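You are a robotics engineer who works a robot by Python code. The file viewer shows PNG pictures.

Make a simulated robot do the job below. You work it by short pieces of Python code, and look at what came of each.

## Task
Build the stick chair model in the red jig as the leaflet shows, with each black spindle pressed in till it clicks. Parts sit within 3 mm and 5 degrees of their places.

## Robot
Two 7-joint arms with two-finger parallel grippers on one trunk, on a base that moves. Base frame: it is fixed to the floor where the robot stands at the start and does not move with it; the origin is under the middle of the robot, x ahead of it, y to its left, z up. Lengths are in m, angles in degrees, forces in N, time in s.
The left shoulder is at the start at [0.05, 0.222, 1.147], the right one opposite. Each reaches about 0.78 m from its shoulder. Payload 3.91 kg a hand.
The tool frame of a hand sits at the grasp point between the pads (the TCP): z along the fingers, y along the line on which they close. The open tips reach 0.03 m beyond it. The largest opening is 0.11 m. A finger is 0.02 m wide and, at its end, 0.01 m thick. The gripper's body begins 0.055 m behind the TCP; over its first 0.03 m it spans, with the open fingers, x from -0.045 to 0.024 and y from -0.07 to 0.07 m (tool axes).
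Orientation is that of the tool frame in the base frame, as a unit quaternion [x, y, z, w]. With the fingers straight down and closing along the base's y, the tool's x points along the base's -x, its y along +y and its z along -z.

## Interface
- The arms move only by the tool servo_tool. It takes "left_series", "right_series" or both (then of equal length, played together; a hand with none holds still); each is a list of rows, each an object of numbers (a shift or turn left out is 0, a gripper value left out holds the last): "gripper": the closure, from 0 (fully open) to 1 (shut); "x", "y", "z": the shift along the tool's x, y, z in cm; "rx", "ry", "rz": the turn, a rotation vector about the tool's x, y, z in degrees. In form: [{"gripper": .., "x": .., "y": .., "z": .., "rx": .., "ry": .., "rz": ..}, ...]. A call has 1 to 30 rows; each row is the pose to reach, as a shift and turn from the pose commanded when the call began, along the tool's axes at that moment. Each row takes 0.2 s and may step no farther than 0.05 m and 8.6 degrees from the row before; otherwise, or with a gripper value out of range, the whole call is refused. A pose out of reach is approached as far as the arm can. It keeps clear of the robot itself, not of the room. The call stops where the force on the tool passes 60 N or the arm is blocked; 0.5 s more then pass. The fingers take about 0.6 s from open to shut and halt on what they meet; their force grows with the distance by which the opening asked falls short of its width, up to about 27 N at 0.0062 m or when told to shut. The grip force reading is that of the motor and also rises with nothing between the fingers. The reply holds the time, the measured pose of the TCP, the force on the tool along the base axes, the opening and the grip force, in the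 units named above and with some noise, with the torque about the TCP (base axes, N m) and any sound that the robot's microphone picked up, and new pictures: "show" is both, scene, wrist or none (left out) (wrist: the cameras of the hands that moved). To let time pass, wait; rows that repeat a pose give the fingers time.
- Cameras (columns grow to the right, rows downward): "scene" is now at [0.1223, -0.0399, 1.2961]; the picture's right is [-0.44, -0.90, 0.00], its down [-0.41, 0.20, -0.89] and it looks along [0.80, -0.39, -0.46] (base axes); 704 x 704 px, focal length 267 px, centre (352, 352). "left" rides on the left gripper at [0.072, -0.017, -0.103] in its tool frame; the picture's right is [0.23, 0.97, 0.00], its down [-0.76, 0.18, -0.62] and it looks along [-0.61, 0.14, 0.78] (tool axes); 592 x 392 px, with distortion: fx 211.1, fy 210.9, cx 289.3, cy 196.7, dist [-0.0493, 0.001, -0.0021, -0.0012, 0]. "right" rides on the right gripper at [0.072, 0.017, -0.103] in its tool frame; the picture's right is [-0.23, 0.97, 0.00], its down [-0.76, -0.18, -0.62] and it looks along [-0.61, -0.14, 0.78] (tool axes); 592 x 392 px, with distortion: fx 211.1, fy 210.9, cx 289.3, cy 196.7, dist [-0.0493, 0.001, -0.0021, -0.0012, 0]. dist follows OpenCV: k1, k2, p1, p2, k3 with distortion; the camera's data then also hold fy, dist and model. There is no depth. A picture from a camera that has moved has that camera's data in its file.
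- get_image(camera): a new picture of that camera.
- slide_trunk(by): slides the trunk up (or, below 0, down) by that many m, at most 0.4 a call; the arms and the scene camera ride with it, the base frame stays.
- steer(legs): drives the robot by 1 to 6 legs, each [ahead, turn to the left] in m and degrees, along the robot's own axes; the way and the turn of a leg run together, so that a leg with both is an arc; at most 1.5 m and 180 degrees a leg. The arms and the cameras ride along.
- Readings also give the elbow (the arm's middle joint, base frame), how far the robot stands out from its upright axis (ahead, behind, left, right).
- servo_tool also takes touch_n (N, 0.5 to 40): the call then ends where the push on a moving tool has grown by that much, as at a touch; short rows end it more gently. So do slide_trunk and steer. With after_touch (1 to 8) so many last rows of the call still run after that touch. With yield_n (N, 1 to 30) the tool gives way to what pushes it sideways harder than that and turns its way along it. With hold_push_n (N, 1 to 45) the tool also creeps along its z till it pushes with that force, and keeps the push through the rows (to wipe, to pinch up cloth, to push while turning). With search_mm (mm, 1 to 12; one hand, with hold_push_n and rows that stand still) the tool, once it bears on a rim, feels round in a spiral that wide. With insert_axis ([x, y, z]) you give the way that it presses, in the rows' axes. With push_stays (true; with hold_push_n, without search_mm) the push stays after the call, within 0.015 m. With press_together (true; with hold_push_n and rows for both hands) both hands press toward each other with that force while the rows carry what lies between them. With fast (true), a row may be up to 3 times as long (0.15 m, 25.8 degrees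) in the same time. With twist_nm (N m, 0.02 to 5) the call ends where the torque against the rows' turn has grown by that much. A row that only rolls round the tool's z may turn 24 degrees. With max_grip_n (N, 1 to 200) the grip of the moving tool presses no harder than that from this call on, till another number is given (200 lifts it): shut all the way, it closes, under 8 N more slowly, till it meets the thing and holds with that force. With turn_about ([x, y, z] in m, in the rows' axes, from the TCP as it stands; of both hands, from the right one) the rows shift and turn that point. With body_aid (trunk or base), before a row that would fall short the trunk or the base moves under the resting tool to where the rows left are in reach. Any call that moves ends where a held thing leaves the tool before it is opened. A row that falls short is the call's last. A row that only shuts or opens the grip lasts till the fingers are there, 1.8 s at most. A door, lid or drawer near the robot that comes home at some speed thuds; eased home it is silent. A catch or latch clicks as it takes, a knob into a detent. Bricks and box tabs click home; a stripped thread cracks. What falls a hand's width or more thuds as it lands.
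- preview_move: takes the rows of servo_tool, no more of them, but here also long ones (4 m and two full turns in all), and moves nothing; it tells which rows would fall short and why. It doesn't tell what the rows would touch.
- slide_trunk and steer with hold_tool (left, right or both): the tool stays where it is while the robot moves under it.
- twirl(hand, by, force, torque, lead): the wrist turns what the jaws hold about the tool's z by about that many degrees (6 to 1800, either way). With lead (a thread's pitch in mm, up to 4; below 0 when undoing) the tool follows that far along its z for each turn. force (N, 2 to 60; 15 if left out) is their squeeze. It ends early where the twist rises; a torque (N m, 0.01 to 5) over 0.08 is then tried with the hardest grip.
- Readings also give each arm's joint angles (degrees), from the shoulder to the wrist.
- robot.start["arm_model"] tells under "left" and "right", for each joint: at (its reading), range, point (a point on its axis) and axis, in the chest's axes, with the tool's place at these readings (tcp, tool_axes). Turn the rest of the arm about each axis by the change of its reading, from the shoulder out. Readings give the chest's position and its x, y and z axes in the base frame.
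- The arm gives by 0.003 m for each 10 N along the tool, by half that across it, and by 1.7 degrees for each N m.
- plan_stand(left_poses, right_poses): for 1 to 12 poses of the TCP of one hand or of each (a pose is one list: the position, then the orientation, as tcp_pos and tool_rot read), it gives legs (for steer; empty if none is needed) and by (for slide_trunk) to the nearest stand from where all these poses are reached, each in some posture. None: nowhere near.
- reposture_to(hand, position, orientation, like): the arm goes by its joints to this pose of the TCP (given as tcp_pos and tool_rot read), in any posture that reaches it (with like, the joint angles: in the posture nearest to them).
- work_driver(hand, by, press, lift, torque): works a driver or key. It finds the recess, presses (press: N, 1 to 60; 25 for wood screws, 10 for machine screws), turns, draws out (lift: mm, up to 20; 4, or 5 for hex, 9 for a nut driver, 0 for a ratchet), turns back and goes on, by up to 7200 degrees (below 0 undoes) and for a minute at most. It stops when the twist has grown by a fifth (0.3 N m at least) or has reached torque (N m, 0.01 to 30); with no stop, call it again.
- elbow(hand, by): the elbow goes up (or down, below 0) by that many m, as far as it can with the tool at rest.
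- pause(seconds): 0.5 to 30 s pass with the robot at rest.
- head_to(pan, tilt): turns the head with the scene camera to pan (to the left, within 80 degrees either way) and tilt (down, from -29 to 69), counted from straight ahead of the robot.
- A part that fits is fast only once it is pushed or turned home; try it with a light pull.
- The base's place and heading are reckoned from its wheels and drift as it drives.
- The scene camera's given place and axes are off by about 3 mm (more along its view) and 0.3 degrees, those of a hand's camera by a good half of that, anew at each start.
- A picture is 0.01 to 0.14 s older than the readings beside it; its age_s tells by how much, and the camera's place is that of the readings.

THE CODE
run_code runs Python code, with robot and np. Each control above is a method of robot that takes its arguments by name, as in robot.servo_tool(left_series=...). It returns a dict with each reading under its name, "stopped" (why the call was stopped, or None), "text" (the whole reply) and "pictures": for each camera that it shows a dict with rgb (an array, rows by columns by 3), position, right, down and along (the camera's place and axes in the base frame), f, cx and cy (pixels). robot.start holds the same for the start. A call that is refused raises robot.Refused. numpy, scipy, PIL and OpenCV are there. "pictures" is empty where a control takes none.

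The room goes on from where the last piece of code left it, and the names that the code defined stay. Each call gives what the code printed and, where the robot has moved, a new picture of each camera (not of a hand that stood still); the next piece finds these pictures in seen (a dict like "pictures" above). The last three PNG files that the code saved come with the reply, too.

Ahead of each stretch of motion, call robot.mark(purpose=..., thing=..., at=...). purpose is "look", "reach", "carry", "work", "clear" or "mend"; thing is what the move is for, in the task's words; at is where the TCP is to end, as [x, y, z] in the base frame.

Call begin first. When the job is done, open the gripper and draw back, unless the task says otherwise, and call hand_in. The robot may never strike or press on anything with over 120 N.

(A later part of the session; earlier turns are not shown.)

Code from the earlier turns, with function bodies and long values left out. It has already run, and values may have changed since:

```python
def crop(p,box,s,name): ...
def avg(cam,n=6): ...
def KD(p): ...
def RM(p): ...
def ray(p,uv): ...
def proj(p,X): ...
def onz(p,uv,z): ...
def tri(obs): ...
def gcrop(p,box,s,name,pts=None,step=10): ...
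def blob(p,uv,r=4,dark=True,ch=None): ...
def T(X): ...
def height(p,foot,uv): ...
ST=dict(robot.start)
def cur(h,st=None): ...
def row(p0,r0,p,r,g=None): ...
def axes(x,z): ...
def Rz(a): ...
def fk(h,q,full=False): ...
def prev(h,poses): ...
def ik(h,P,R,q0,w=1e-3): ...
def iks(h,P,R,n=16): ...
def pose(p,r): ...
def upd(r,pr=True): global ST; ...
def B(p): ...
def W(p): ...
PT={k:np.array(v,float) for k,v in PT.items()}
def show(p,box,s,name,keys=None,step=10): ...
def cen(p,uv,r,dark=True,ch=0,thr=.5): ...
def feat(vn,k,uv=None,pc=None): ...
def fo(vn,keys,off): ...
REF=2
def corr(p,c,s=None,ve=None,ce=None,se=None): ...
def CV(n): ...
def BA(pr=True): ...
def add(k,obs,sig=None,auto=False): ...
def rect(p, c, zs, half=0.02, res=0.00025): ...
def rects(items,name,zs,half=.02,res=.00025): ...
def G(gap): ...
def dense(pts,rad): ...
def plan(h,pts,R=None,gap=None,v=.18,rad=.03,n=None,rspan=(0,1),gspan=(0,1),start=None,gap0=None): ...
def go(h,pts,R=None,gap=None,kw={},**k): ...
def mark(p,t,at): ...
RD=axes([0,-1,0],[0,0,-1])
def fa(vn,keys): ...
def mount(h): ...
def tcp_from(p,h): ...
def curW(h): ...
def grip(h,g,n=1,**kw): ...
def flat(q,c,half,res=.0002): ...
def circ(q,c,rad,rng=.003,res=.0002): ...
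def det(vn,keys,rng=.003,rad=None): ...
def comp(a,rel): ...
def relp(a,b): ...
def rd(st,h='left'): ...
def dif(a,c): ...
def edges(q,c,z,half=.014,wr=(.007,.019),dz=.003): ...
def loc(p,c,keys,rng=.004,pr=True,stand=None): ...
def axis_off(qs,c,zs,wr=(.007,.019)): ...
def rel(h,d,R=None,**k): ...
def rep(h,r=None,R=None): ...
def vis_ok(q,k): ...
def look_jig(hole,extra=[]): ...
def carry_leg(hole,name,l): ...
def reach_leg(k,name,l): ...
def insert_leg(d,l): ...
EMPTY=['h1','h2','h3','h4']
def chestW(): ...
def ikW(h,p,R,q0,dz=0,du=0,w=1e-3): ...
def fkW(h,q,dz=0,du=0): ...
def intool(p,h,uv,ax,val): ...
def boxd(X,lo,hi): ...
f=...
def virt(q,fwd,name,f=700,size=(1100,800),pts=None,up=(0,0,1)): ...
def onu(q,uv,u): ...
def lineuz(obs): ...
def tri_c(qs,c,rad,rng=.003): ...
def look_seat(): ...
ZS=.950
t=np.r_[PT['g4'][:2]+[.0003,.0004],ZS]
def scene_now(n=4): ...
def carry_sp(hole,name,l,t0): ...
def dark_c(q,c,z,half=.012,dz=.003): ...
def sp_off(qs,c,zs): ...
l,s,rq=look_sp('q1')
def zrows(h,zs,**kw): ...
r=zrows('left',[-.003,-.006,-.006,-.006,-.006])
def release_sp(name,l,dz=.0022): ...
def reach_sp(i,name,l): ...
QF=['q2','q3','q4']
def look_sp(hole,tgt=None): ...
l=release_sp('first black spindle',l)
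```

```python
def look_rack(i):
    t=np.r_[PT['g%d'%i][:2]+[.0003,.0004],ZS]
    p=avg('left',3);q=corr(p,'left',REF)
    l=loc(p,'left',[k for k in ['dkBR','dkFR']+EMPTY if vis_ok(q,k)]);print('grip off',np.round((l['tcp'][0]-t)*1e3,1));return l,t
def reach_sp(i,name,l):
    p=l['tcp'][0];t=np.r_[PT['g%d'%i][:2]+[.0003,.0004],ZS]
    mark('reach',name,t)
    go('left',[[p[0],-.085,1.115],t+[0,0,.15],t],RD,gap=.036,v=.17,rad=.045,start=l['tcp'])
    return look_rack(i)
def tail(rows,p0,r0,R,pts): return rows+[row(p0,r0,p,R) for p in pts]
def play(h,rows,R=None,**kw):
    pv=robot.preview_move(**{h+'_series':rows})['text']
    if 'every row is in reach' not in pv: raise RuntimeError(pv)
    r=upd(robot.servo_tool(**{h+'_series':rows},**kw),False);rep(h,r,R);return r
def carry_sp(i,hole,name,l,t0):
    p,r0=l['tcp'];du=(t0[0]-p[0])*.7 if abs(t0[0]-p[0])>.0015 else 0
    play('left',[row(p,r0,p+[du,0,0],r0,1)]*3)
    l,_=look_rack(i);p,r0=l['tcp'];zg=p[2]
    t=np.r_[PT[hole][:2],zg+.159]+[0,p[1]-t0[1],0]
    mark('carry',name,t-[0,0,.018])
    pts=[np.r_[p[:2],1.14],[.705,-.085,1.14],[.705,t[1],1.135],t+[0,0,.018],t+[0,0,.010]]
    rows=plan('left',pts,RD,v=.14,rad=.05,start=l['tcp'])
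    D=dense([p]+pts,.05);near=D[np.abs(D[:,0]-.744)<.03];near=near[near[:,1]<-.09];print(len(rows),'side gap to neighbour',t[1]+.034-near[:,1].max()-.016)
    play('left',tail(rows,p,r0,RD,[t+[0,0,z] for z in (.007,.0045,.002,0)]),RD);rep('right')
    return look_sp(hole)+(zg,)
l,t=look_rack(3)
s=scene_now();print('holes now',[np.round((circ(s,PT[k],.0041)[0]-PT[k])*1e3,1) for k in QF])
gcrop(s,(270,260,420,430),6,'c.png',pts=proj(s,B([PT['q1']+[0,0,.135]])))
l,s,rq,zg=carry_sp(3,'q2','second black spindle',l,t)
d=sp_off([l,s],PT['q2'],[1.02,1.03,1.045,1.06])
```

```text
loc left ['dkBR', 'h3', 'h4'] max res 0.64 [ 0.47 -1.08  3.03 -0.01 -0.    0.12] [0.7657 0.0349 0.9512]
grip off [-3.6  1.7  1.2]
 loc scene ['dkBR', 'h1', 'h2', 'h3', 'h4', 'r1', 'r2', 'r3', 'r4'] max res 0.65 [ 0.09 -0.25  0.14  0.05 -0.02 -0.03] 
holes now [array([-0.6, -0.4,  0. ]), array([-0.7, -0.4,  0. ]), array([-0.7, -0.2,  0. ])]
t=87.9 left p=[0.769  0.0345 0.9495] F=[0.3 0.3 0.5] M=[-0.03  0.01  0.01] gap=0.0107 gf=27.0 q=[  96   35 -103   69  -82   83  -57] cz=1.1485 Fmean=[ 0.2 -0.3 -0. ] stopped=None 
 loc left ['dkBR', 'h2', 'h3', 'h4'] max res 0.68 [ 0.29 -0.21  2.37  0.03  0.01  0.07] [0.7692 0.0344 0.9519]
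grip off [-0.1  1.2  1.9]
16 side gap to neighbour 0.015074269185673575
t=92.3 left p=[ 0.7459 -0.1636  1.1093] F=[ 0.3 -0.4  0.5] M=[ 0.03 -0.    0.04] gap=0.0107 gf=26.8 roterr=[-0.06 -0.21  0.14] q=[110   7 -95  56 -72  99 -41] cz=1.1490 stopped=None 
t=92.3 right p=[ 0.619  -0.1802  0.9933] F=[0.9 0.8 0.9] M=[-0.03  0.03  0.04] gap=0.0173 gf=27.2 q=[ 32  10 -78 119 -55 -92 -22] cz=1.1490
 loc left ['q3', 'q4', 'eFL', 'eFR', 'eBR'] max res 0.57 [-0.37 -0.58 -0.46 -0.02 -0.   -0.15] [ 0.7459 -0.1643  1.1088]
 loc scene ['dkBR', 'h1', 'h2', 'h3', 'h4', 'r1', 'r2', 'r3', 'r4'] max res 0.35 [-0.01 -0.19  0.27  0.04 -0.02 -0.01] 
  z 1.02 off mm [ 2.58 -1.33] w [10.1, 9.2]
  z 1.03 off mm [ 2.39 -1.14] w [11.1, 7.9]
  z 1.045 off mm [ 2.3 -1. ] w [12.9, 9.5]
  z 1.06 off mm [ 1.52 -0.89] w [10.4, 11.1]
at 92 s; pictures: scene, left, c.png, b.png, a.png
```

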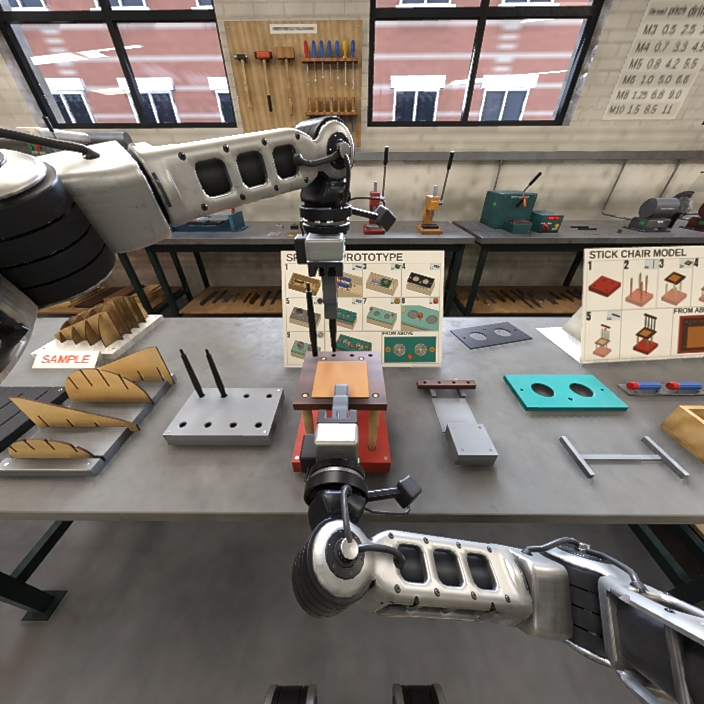

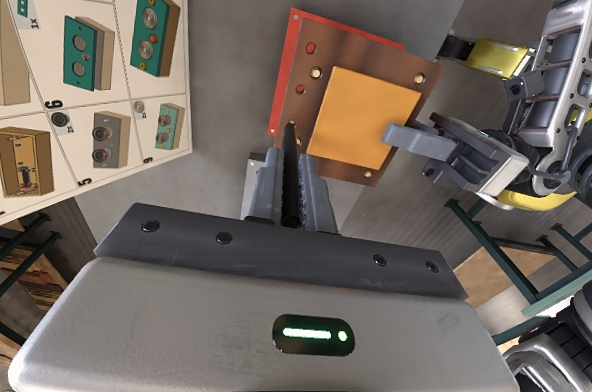

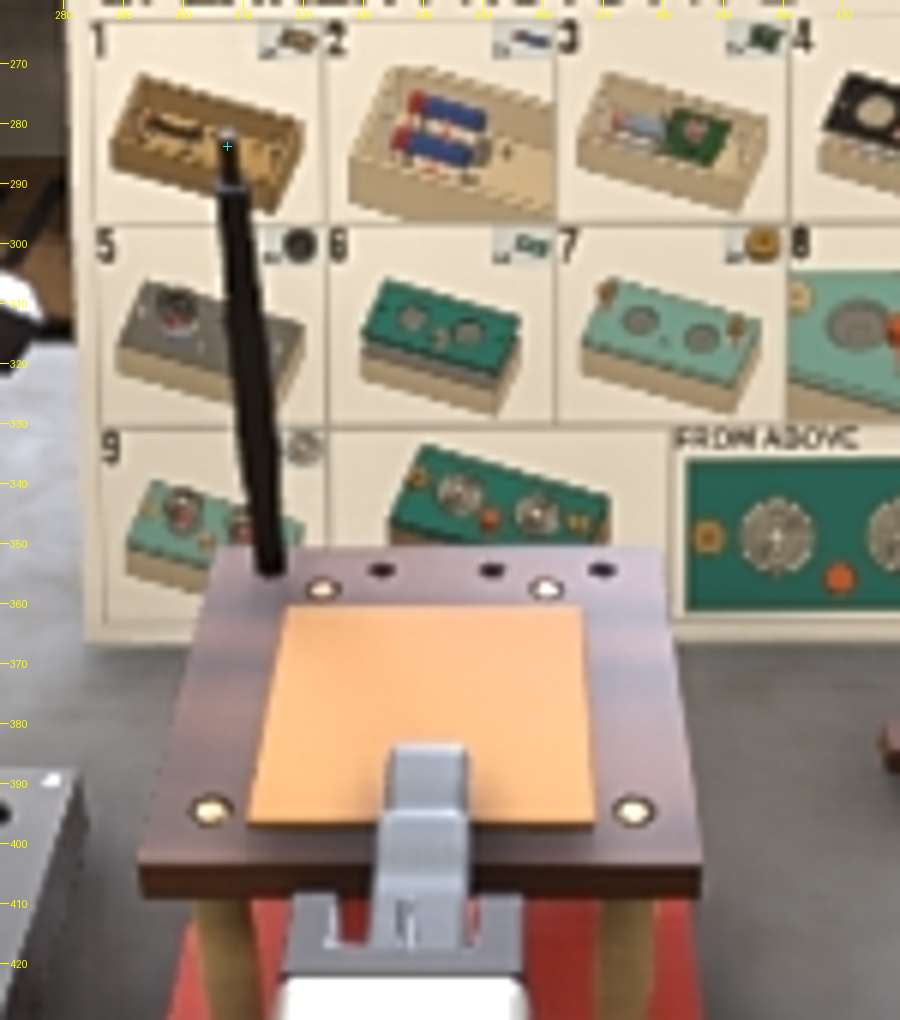

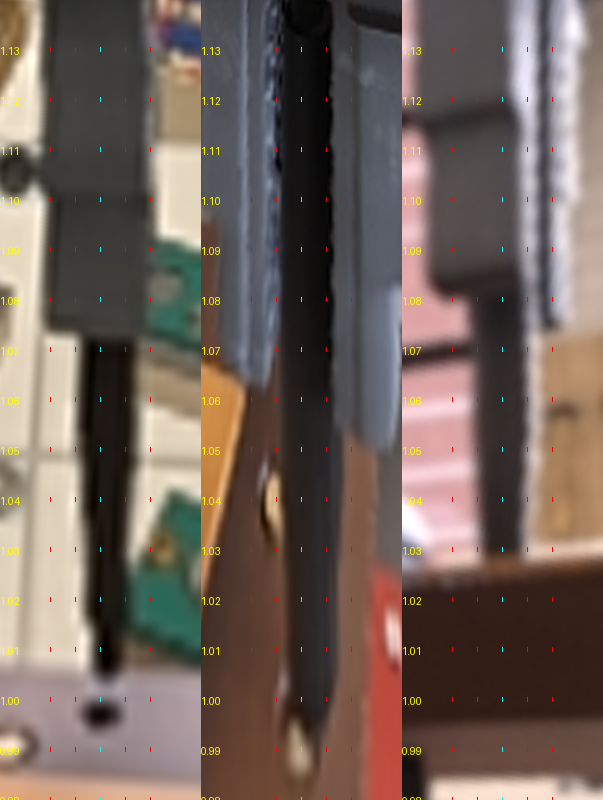

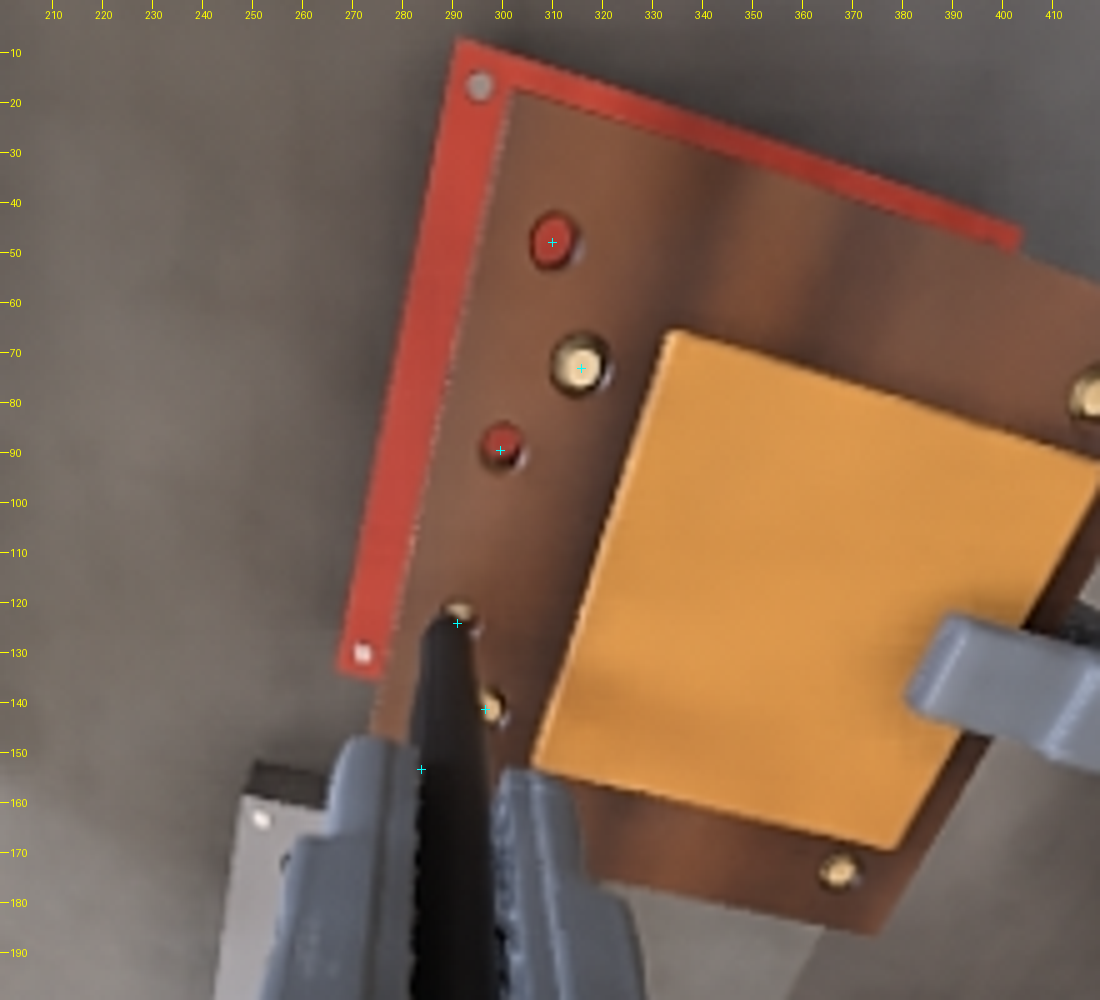

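```python
r=rel('left',[-.0018,.0007,-.003],n=3)
l,s,rq=look_sp('q2');d=sp_off([l,s],PT['q2'],[1.017,1.027,1.045])
```

```text
t=93.0 left p=[ 0.7432 -0.1654  1.1058] F=[-1.  -0.7 -0.3] M=[-0.   -0.03  0.01] gap=0.0107 gf=26.7 q=[110   8 -95  57 -72  98 -40] cz=1.1490 stopped=None 
 loc left ['q3', 'q4', 'eFL', 'eFR', 'eBR'] max res 0.70 [ 0.62  0.89 -0.19  0.08 -0.07 -0.07] [ 0.7437 -0.1642  1.1057]
 loc scene ['dkBR', 'h1', 'h2', 'h3', 'h4', 'r1', 'r2', 'r3', 'r4'] max res 0.32 [-0.01 -0.18  0.28  0.04 -0.02 -0.01] 
  z 1.017 off mm [ 0.34 -0.95] w [10.1, 8.5]
  z 1.027 off mm [ 0.   -0.83] w [10.7, 8.8]
  z 1.045 off mm [-0.21 -0.34] w [13.2, 11.0]
at 93 s; pictures: scene, left, b.png, a.png
```

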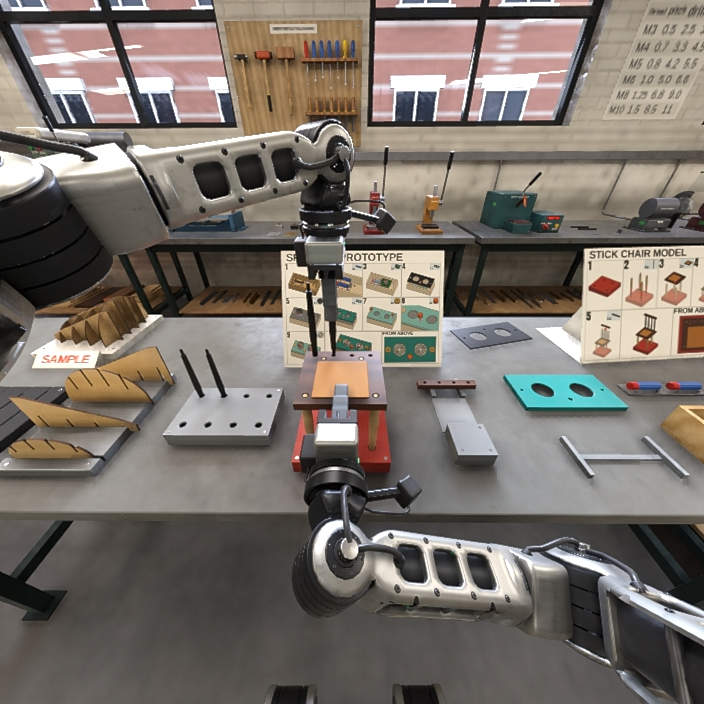

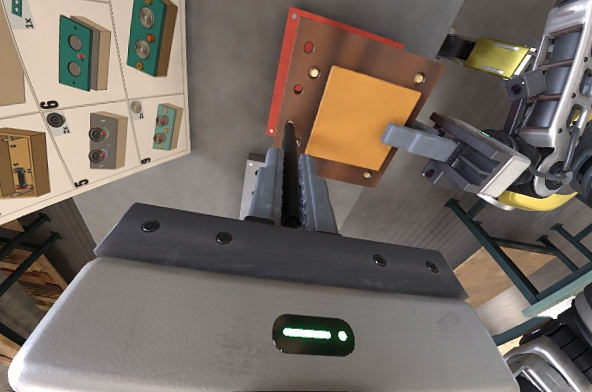

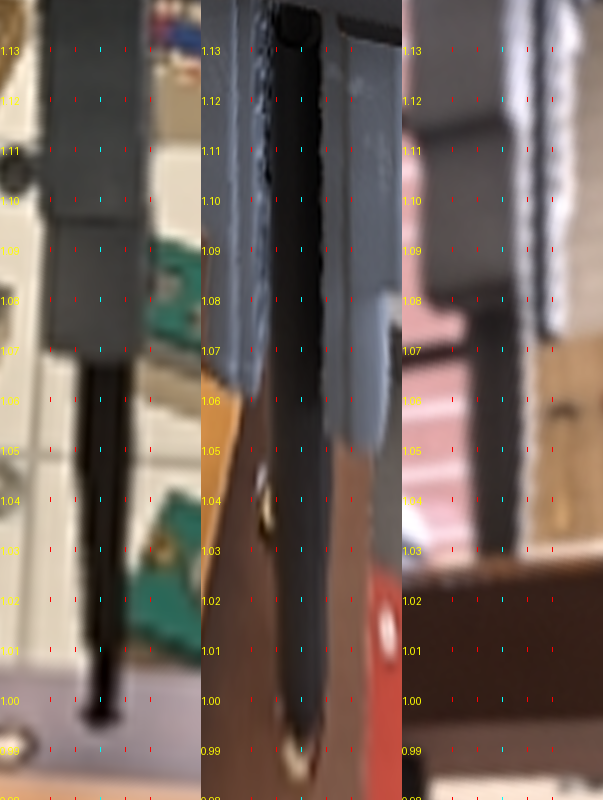

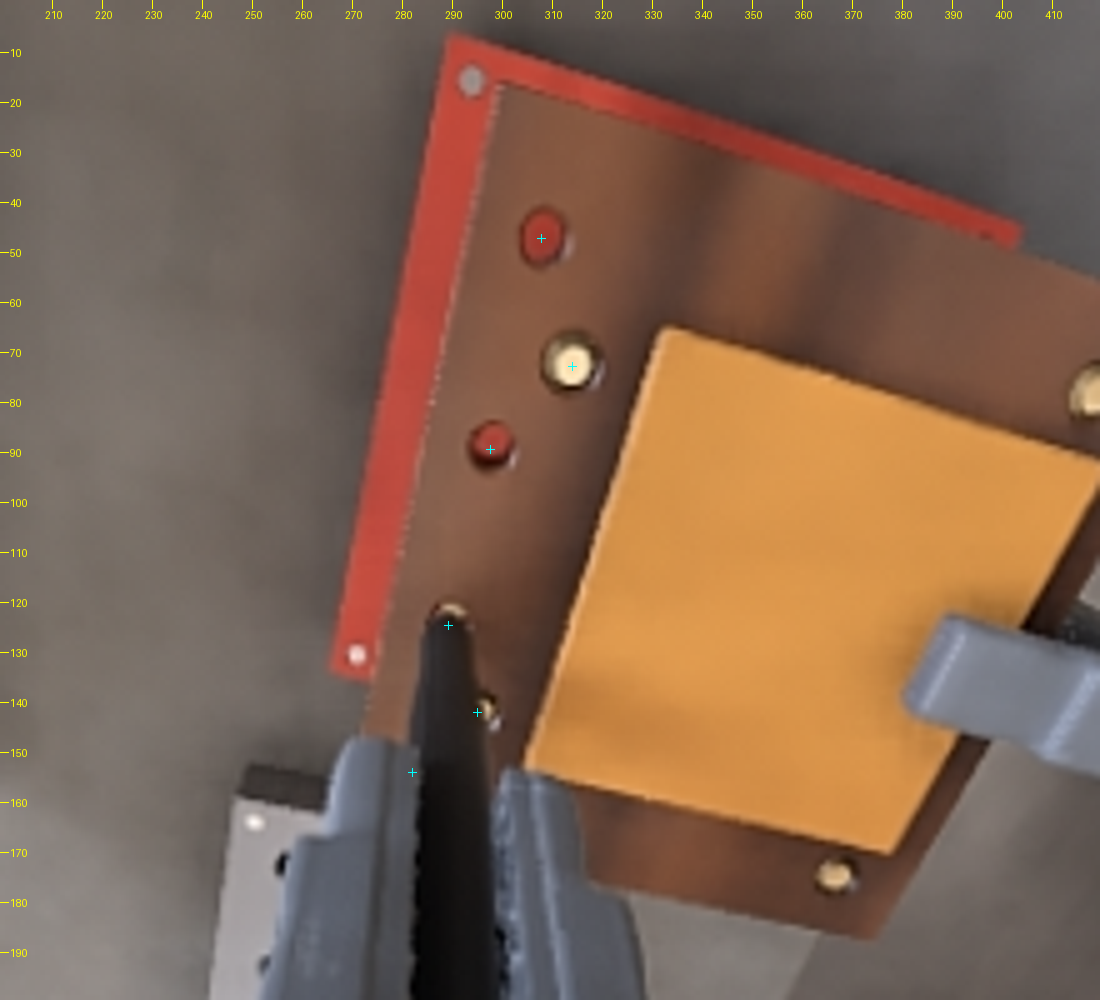

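```python
def press_sp(name,l,d,zseat=1.091):
    p=l['tcp'][0];mark('work',name,np.r_[p[:2],zseat])
    r=rel('left',[[d[0],d[1],-.002],[d[0],d[1],zseat-p[2]-.004]],n=9,rad=.001,kw=dict(touch_n=11));rep('right');return r
r=press_sp('second black spindle',l,[0,.0004])
l,s,rq=look_sp('q2');d=sp_off([l,s],PT['q2'],[1.012,1.027,1.045])
```

```text
t=95.0 left p=[ 0.7427 -0.1641  1.0912] F=[-0.2 -0.1  9.5] M=[0.04 0.11 0.01] gap=0.0107 gf=27.5 q=[108   9 -96  59 -73  97 -39] cz=1.1491 stopped=None {'heard': 'snap'}
t=95.0 right p=[ 0.6187 -0.1801  0.9934] F=[0.  0.9 1. ] M=[0.02 0.13 0.07] gap=0.0173 gf=27.2 q=[ 32  10 -78 119 -55 -92 -22] cz=1.1491
 loc left ['q3', 'q4', 'eFL', 'eFR', 'eBR'] max res 0.49 [ 0.45  0.57 -0.3   0.05 -0.06 -0.1 ] [ 0.7431 -0.1632  1.091 ]
 loc scene ['dkBR', 'h1', 'h2', 'h3', 'h4', 'r1', 'r2', 'r3', 'r4'] max res 0.31 [-0.03 -0.19  0.26  0.04 -0.02 -0.03] 
  z 1.012 off mm [-0.35  0.01] w [9.9, 9.8]
  z 1.027 off mm [-0.51 -0.12] w [11.9, 10.5]
  z 1.045 off mm [-1.3  -0.42] w [10.5, 11.1]
at 95 s; pictures: scene, left, b.png, a.png
```

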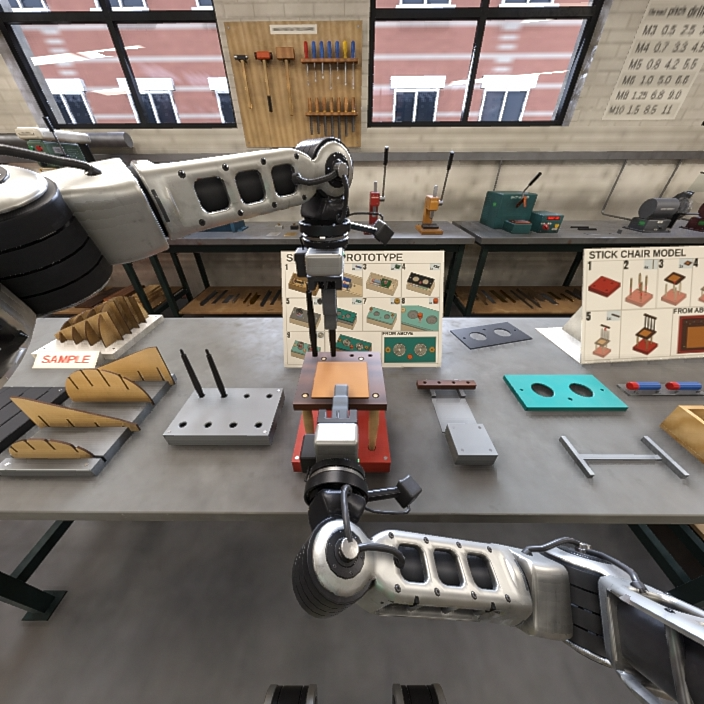

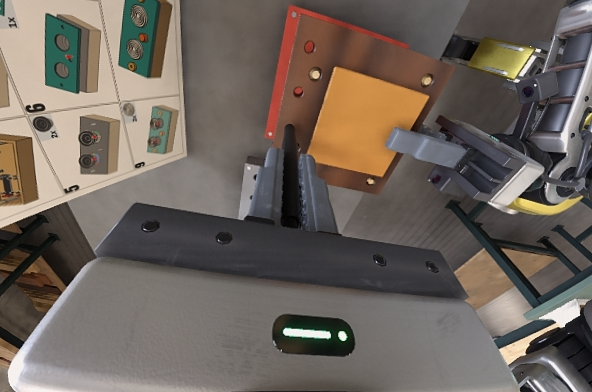

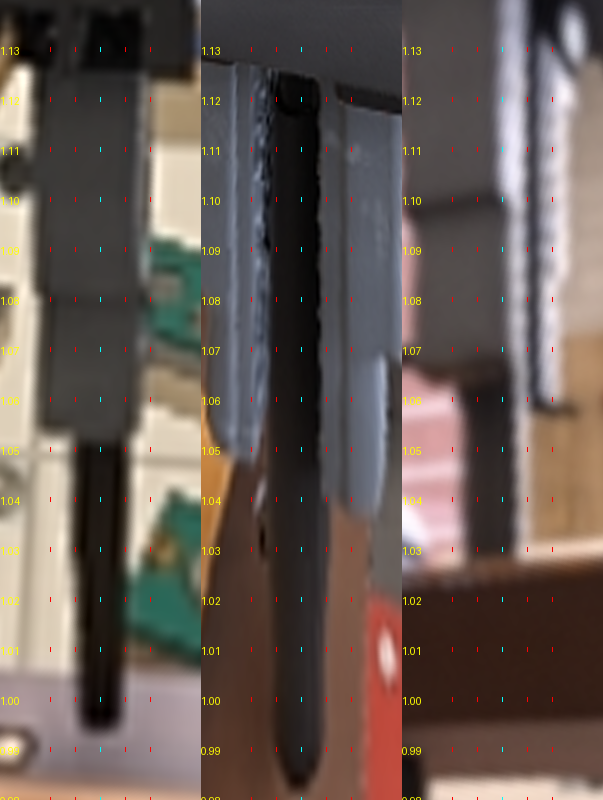

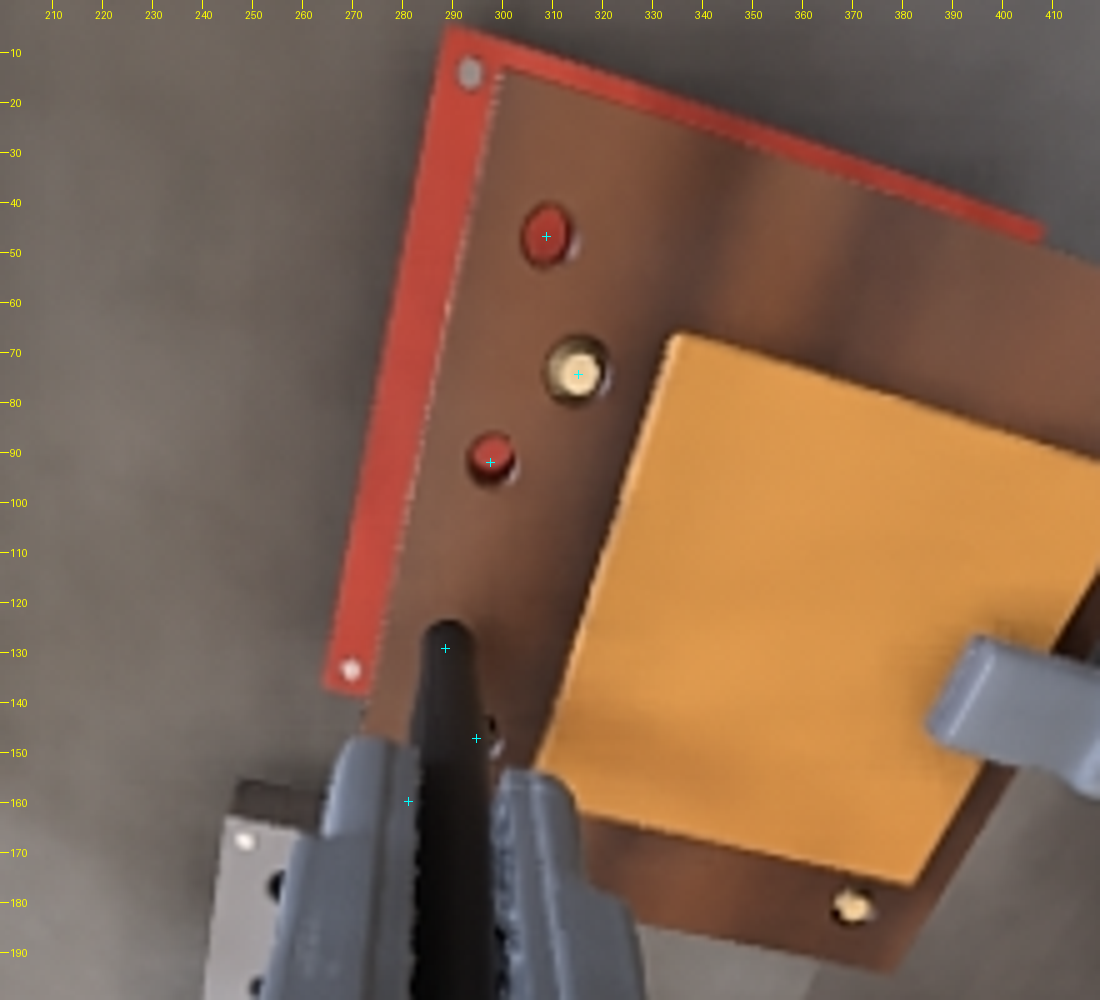

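```python
def pull_sp():
    r=zrows('left',[-.003,-.0062,-.0062,-.0062]);rep('right',r);return r['left_mean force'][2]
f=pull_sp();assert f<-1.5
QF=['q3','q4'];EMPTY=['h1','h2','h3','h4']
l=release_sp('second black spindle',l)
l,t=reach_sp(2,'third black spindle',l)
assert np.abs(l['tcp'][0]-t).max()<.005
l,s,rq,zg=carry_sp(2,'q3','third black spindle',l,t)
d=sp_off([l,s],PT['q3'],[1.02,1.03,1.045,1.06])
```

```text
t=95.9 left p=[ 0.7427 -0.1636  1.0917] F=[ 0.4 -0.7 -2.2] M=[-0.03 -0.07 -0.02] gap=0.0107 gf=26.4 q=[108   9 -95  59 -73  97 -39] cz=1.1489 Fmean=[ 0.2 -0.7 -1.2] stopped=None 
t=95.9 right p=[ 0.6187 -0.1809  0.9934] F=[-0.3  1.8  0.2] M=[-0.   -0.02  0.09] gap=0.0173 gf=27.1 q=[ 32  10 -78 119 -55 -92 -22] cz=1.1489 Fmean=[-0.7  0.8  0.6] stopped=None 
Traceback (most recent call last):
  File "code52", line 3, in <module>
    f=pull_sp();assert f<-1.5
                       ^^^^^^
AssertionError
at 96 s; pictures: scene
```

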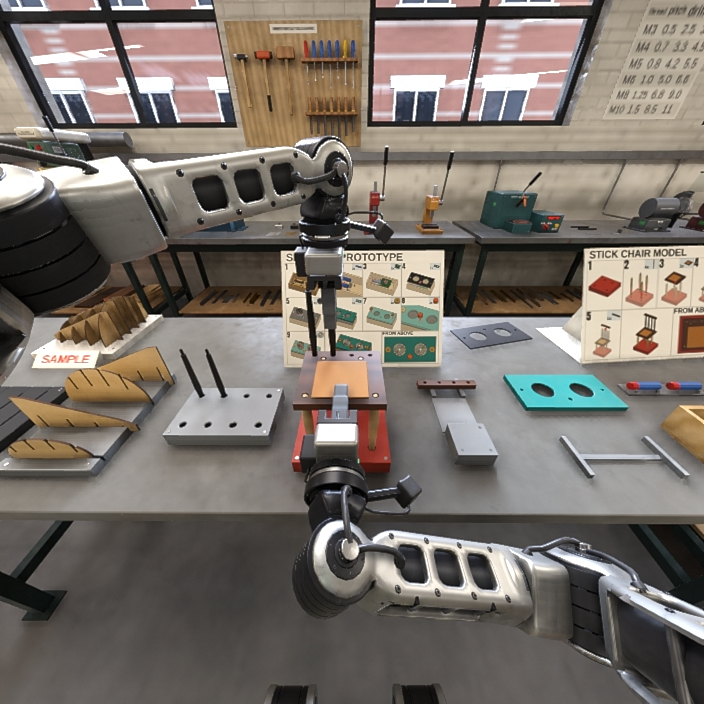

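```python
r=zrows('left',[-.0013]*3);assert r['left_mean force'][2]<-2
def pull_sp():
    dz=max(0,ST['left_ft_force'][2])*.00045+.0032
    r=zrows('left',[-dz/2,-dz,-dz,-dz]);rep('right',r);return min(r['left_mean force'][2],r['left_ft_force'][2])
QF=['q3','q4'];EMPTY=['h1','h2','h3','h4']
l=release_sp('second black spindle',l)
l,t=reach_sp(2,'third black spindle',l)
assert np.abs(l['tcp'][0]-t).max()<.005
l,s,rq,zg=carry_sp(2,'q3','third black spindle',l,t)
d=sp_off([l,s],PT['q3'],[1.02,1.03,1.045,1.06])
```

```text
t=96.6 left p=[ 0.7437 -0.1638  1.0933] F=[-0.2 -1.6 -3.9] M=[-0.02 -0.09  0.02] gap=0.0107 gf=26.8 q=[108   9 -95  59 -73  97 -39] cz=1.1490 Fmean=[ 0.1 -1.1 -3.1] stopped=None 
t=97.5 left p=[ 0.74   -0.1627  1.092 ] F=[0.2 0.7 0.3] M=[-0.01  0.02  0.01] gap=0.0400 gf=0.1 q=[109   9 -97  60 -72  96 -39] cz=1.1493 Fmean=[ 0.6  0.5 -0. ] stopped=None 
t=97.5 right p=[ 0.6181 -0.1806  0.9918] F=[-0.5  0.7  0.9] M=[0.02 0.01 0.01] gap=0.0173 gf=27.1 q=[ 32  10 -78 119 -55 -92 -22] cz=1.1493
 loc left ['q3', 'q4', 'eFL', 'eFR', 'eBR'] max res 0.93 [ 1.29 -0.22  0.18 -0.01 -0.08 -0.05] [ 0.7415 -0.1626  1.0922]
t=100.6 left p=[0.7701 0.0833 0.9494] F=[ 0.2 -0.7  0.1] M=[-0.01  0.02 -0.06] gap=0.0368 gf=0.1 roterr=[ 0.14  0.05 -0.07] q=[  96   39 -103   67  -82   83  -63] cz=1.1488 stopped=None 
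 loc left ['dkFR', 'h2', 'h3'] max res 1.66 [-0.78 -1.03  0.04  0.03  0.    0.2 ] [0.7693 0.0821 0.9495]
grip off [-0.4 -1.2 -0.5]
t=101.5 left p=[0.7699 0.0833 0.9494] F=[0.1 0.7 0. ] M=[ 0.04  0.01 -0.02] gap=0.0110 gf=26.7 q=[  96   39 -103   67  -82   83  -63] cz=1.1488 Fmean=[ 0.2 -0.  -0. ] stopped=None 
 loc left ['h1', 'h2', 'h3'] max res 0.58 [-0.71 -1.71  1.99 -0.03  0.06  0.01] [0.7696 0.0814 0.9513]
grip off [-0.1 -1.8  1.3]
19 side gap to neighbour 0.014284466838182422
t=106.4 left p=[ 0.7457 -0.1987  1.1079] F=[-0.6  0.7  0.6] M=[ 0.02  0.01 -0.02] gap=0.0110 gf=26.7 roterr=[ 0.1   0.01 -0.08] q=[110   0 -96  49 -71  99 -41] cz=1.1494 stopped=None 
t=106.4 right p=[ 0.6181 -0.1805  0.9918] F=[0.8 1.1 0.8] M=[0.04 0.   0.03] gap=0.0173 gf=26.9 q=[ 32  10 -78 119 -55 -92 -22] cz=1.1494
 loc left ['q4', 'eFL', 'eFR', 'eBR'] max res 0.24 [-0.36  0.65 -0.02  0.04  0.02 -0.06] [ 0.7452 -0.1981  1.108 ]
 loc scene ['dkBR', 'h1', 'h2', 'h3', 'h4', 'r1', 'r2', 'r3', 'r4'] max res 0.37 [-0.01 -0.21  0.24  0.03 -0.02 -0.01] 
  z 1.02 off mm [1.61 1.79] w [9.3, 9.7]
  z 1.03 off mm [1.37 1.71] w [9.6, 9.7]
  z 1.045 off mm [1.64 1.55] w [11.6, 9.6]
  z 1.06 off mm [0.32 2.16] w [10.1, 11.1]
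at 106 s; pictures: scene, left, b.png, a.png
```

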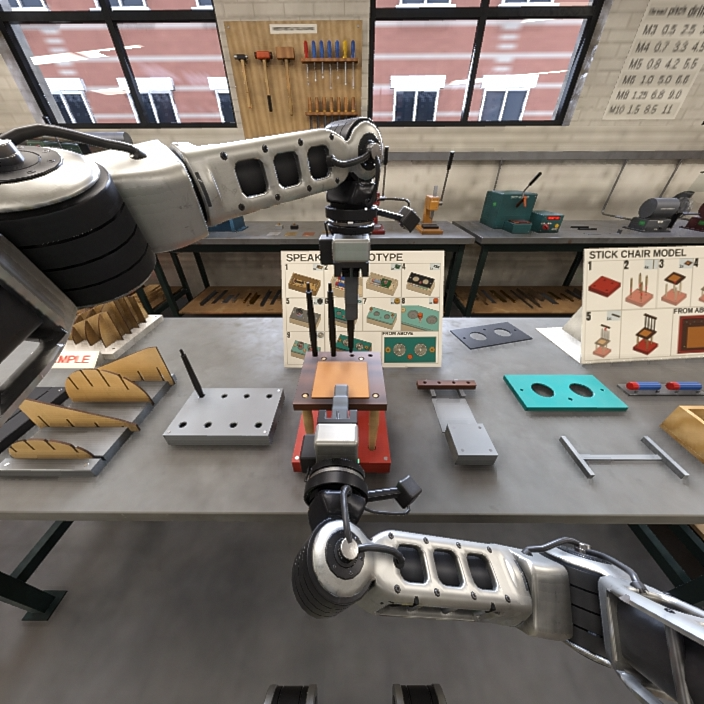

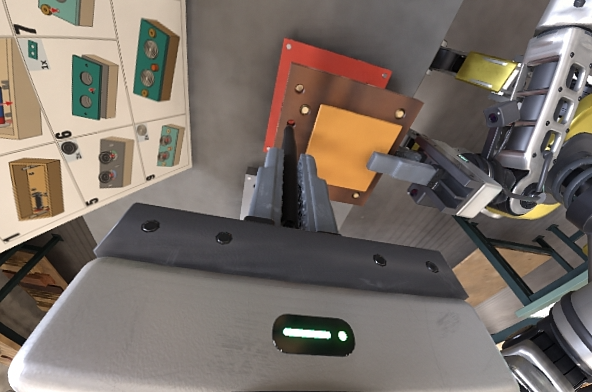

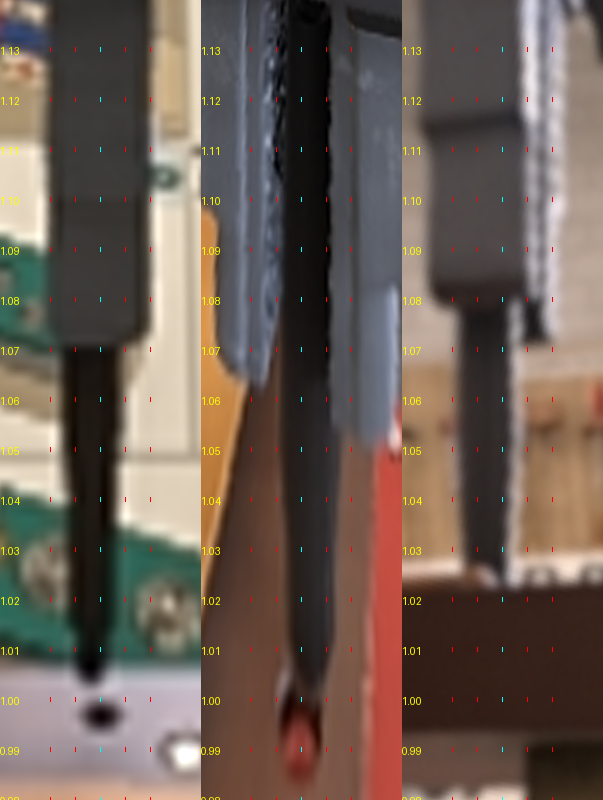

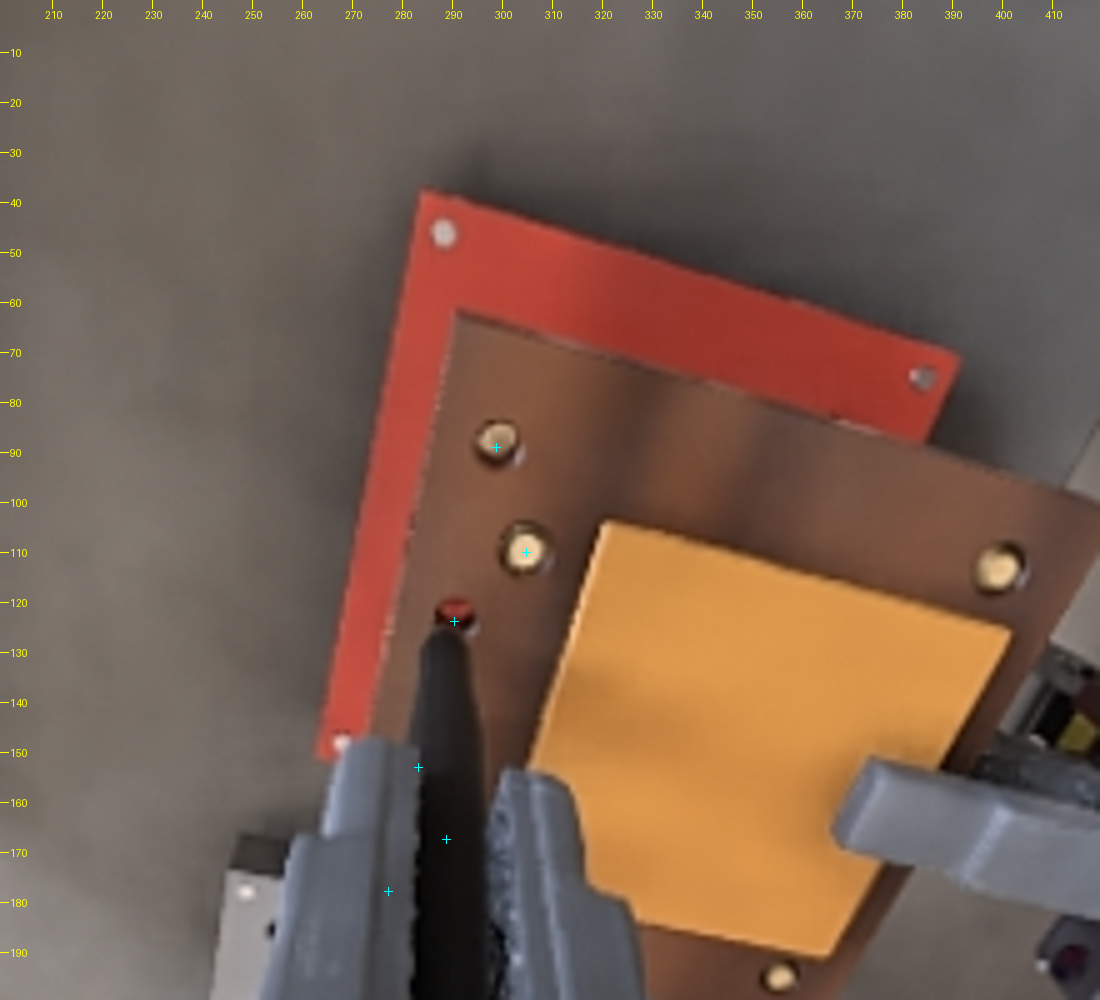

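```python
r=rel('left',[-.0011,-.0013,-.003],n=3)
l,s,rq=look_sp('q3');d=sp_off([l,s],PT['q3'],[1.017,1.027,1.045])
```

```text
t=107.2 left p=[ 0.7439 -0.1998  1.1056] F=[0.1 0.4 0.9] M=[ 0.   -0.01  0.01] gap=0.0110 gf=27.0 q=[110   0 -96  50 -71  98 -41] cz=1.1494 stopped=None 
 loc left ['q4', 'eFL', 'eFR', 'eBR'] max res 0.27 [ 0.26  0.74 -0.12  0.02 -0.02 -0.08] [ 0.744  -0.1989  1.1055]
 loc scene ['dkBR', 'h1', 'h2', 'h3', 'h4', 'r1', 'r2', 'r3', 'r4'] max res 0.35 [-0.04 -0.19  0.28  0.04 -0.02 -0.01] 
  z 1.017 off mm [0.01 1.26] w [9.8, 9.3]
  z 1.027 off mm [-0.02  1.24] w [9.8, 9.3]
  z 1.045 off mm [0.41 0.59] w [11.9, 11.1]
at 107 s; pictures: scene, b.png, a.png
```

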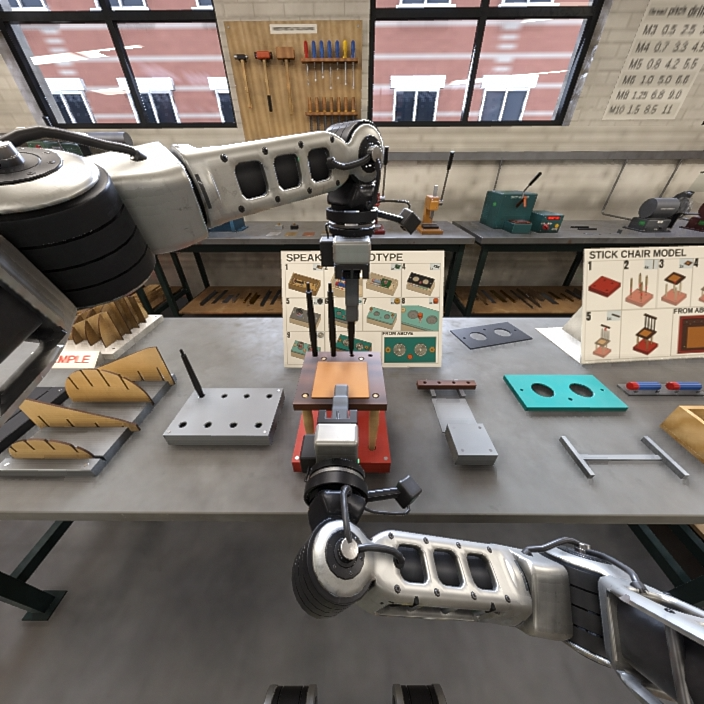

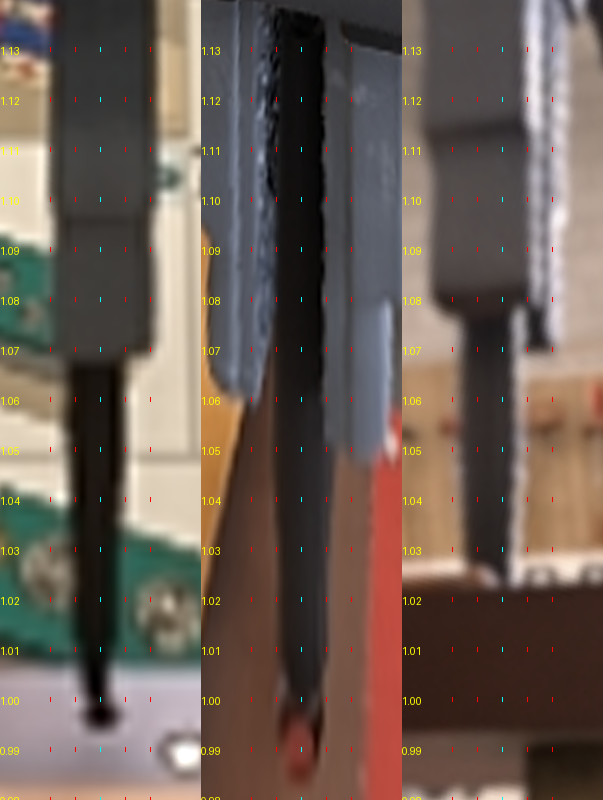

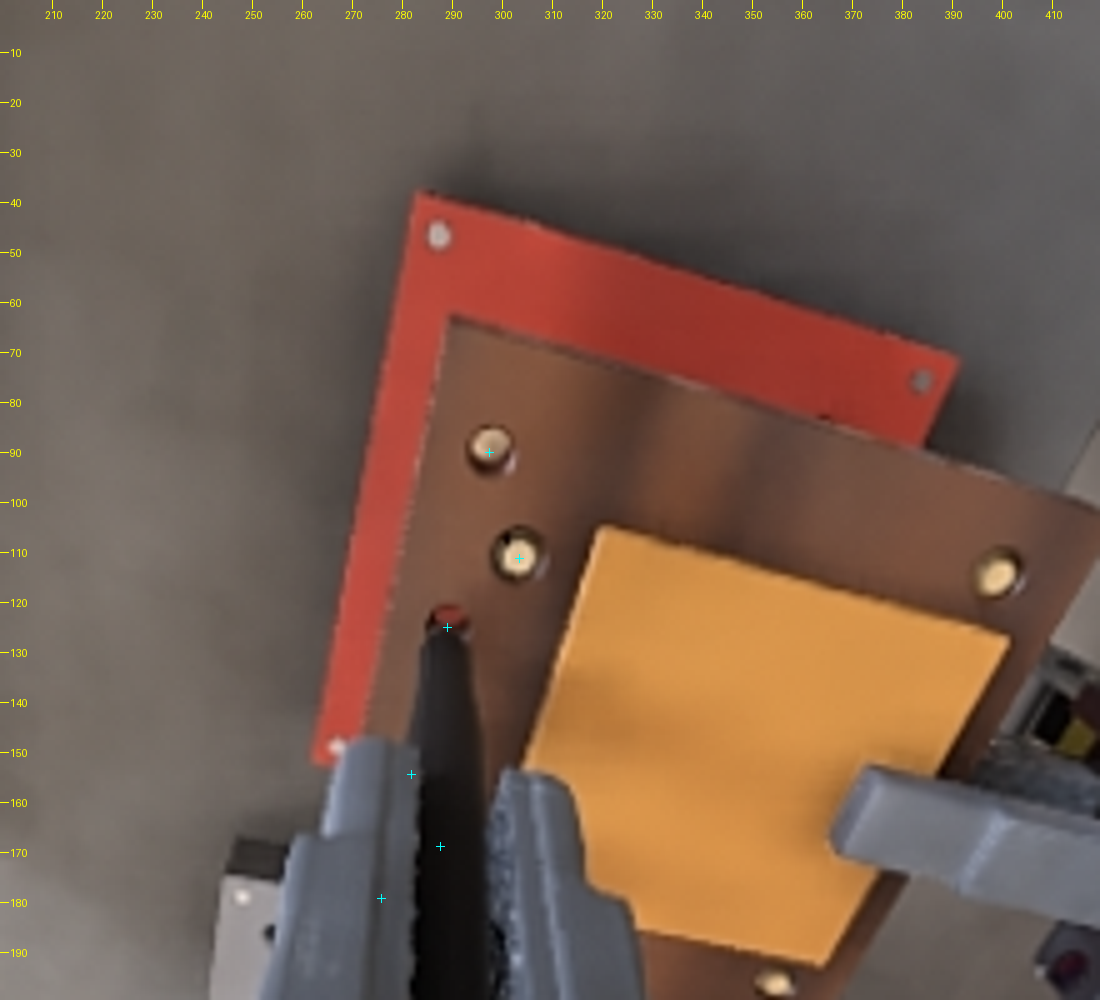

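```python
r=press_sp('third black spindle',l,[0,-.0008],1.0905)
l,s,rq=look_sp('q3');d=sp_off([l,s],PT['q3'],[1.012,1.027,1.045])
if 'snap' in str(r.get('heard')): print('pull',pull_sp())
```

```text
t=109.3 left p=[ 0.7433 -0.2019  1.0902] F=[-2.2  1.6  7.2] M=[0.12 0.12 0.01] gap=0.0110 gf=27.0 q=[108   1 -97  51 -72  97 -40] cz=1.1486 stopped=None {'heard': 'snap'}
t=109.3 right p=[ 0.6196 -0.1831  0.9924] F=[ 2.2 -0.3  0.6] M=[ 0.02  0.12 -0.07] gap=0.0173 gf=26.4 q=[ 32  10 -78 119 -55 -92 -22] cz=1.1486
 loc left ['q4', 'eFL', 'eFR', 'eBR'] max res 0.16 [ 0.59  1.41  0.16  0.06 -0.05  0.01] [ 0.7435 -0.2002  1.0905]
 loc scene ['dkBR', 'h1', 'h2', 'h3', 'h4', 'r1', 'r2', 'r3', 'r4'] max res 0.35 [ 0.02 -0.21  0.21  0.05 -0.02 -0.03] 
  z 1.012 off mm [-0.52 -0.48] w [9.9, 9.6]
  z 1.027 off mm [-0.38 -0.3 ] w [12.1, 10.1]
  z 1.045 off mm [-1.31 -1.12] w [10.0, 11.2]
t=110.2 left p=[ 0.7437 -0.2022  1.0912] F=[-1.7  1.2 -2.6] M=[ 0.05 -0.07  0.  ] gap=0.0110 gf=26.9 q=[108   1 -96  52 -72  97 -40] cz=1.1493 Fmean=[-1.6  0.9 -3.2] stopped=None 
t=110.2 right p=[ 0.6184 -0.1811  0.9937] F=[ 0.5 -0.5  1.4] M=[-0.03 -0.03 -0.08] gap=0.0173 gf=27.6 q=[ 32  10 -78 119 -55 -92 -22] cz=1.1493 Fmean=[ 1.6 -0.8  2. ] stopped=None 
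pull -3.17
at 110 s; pictures: scene, left, b.png, a.png
```

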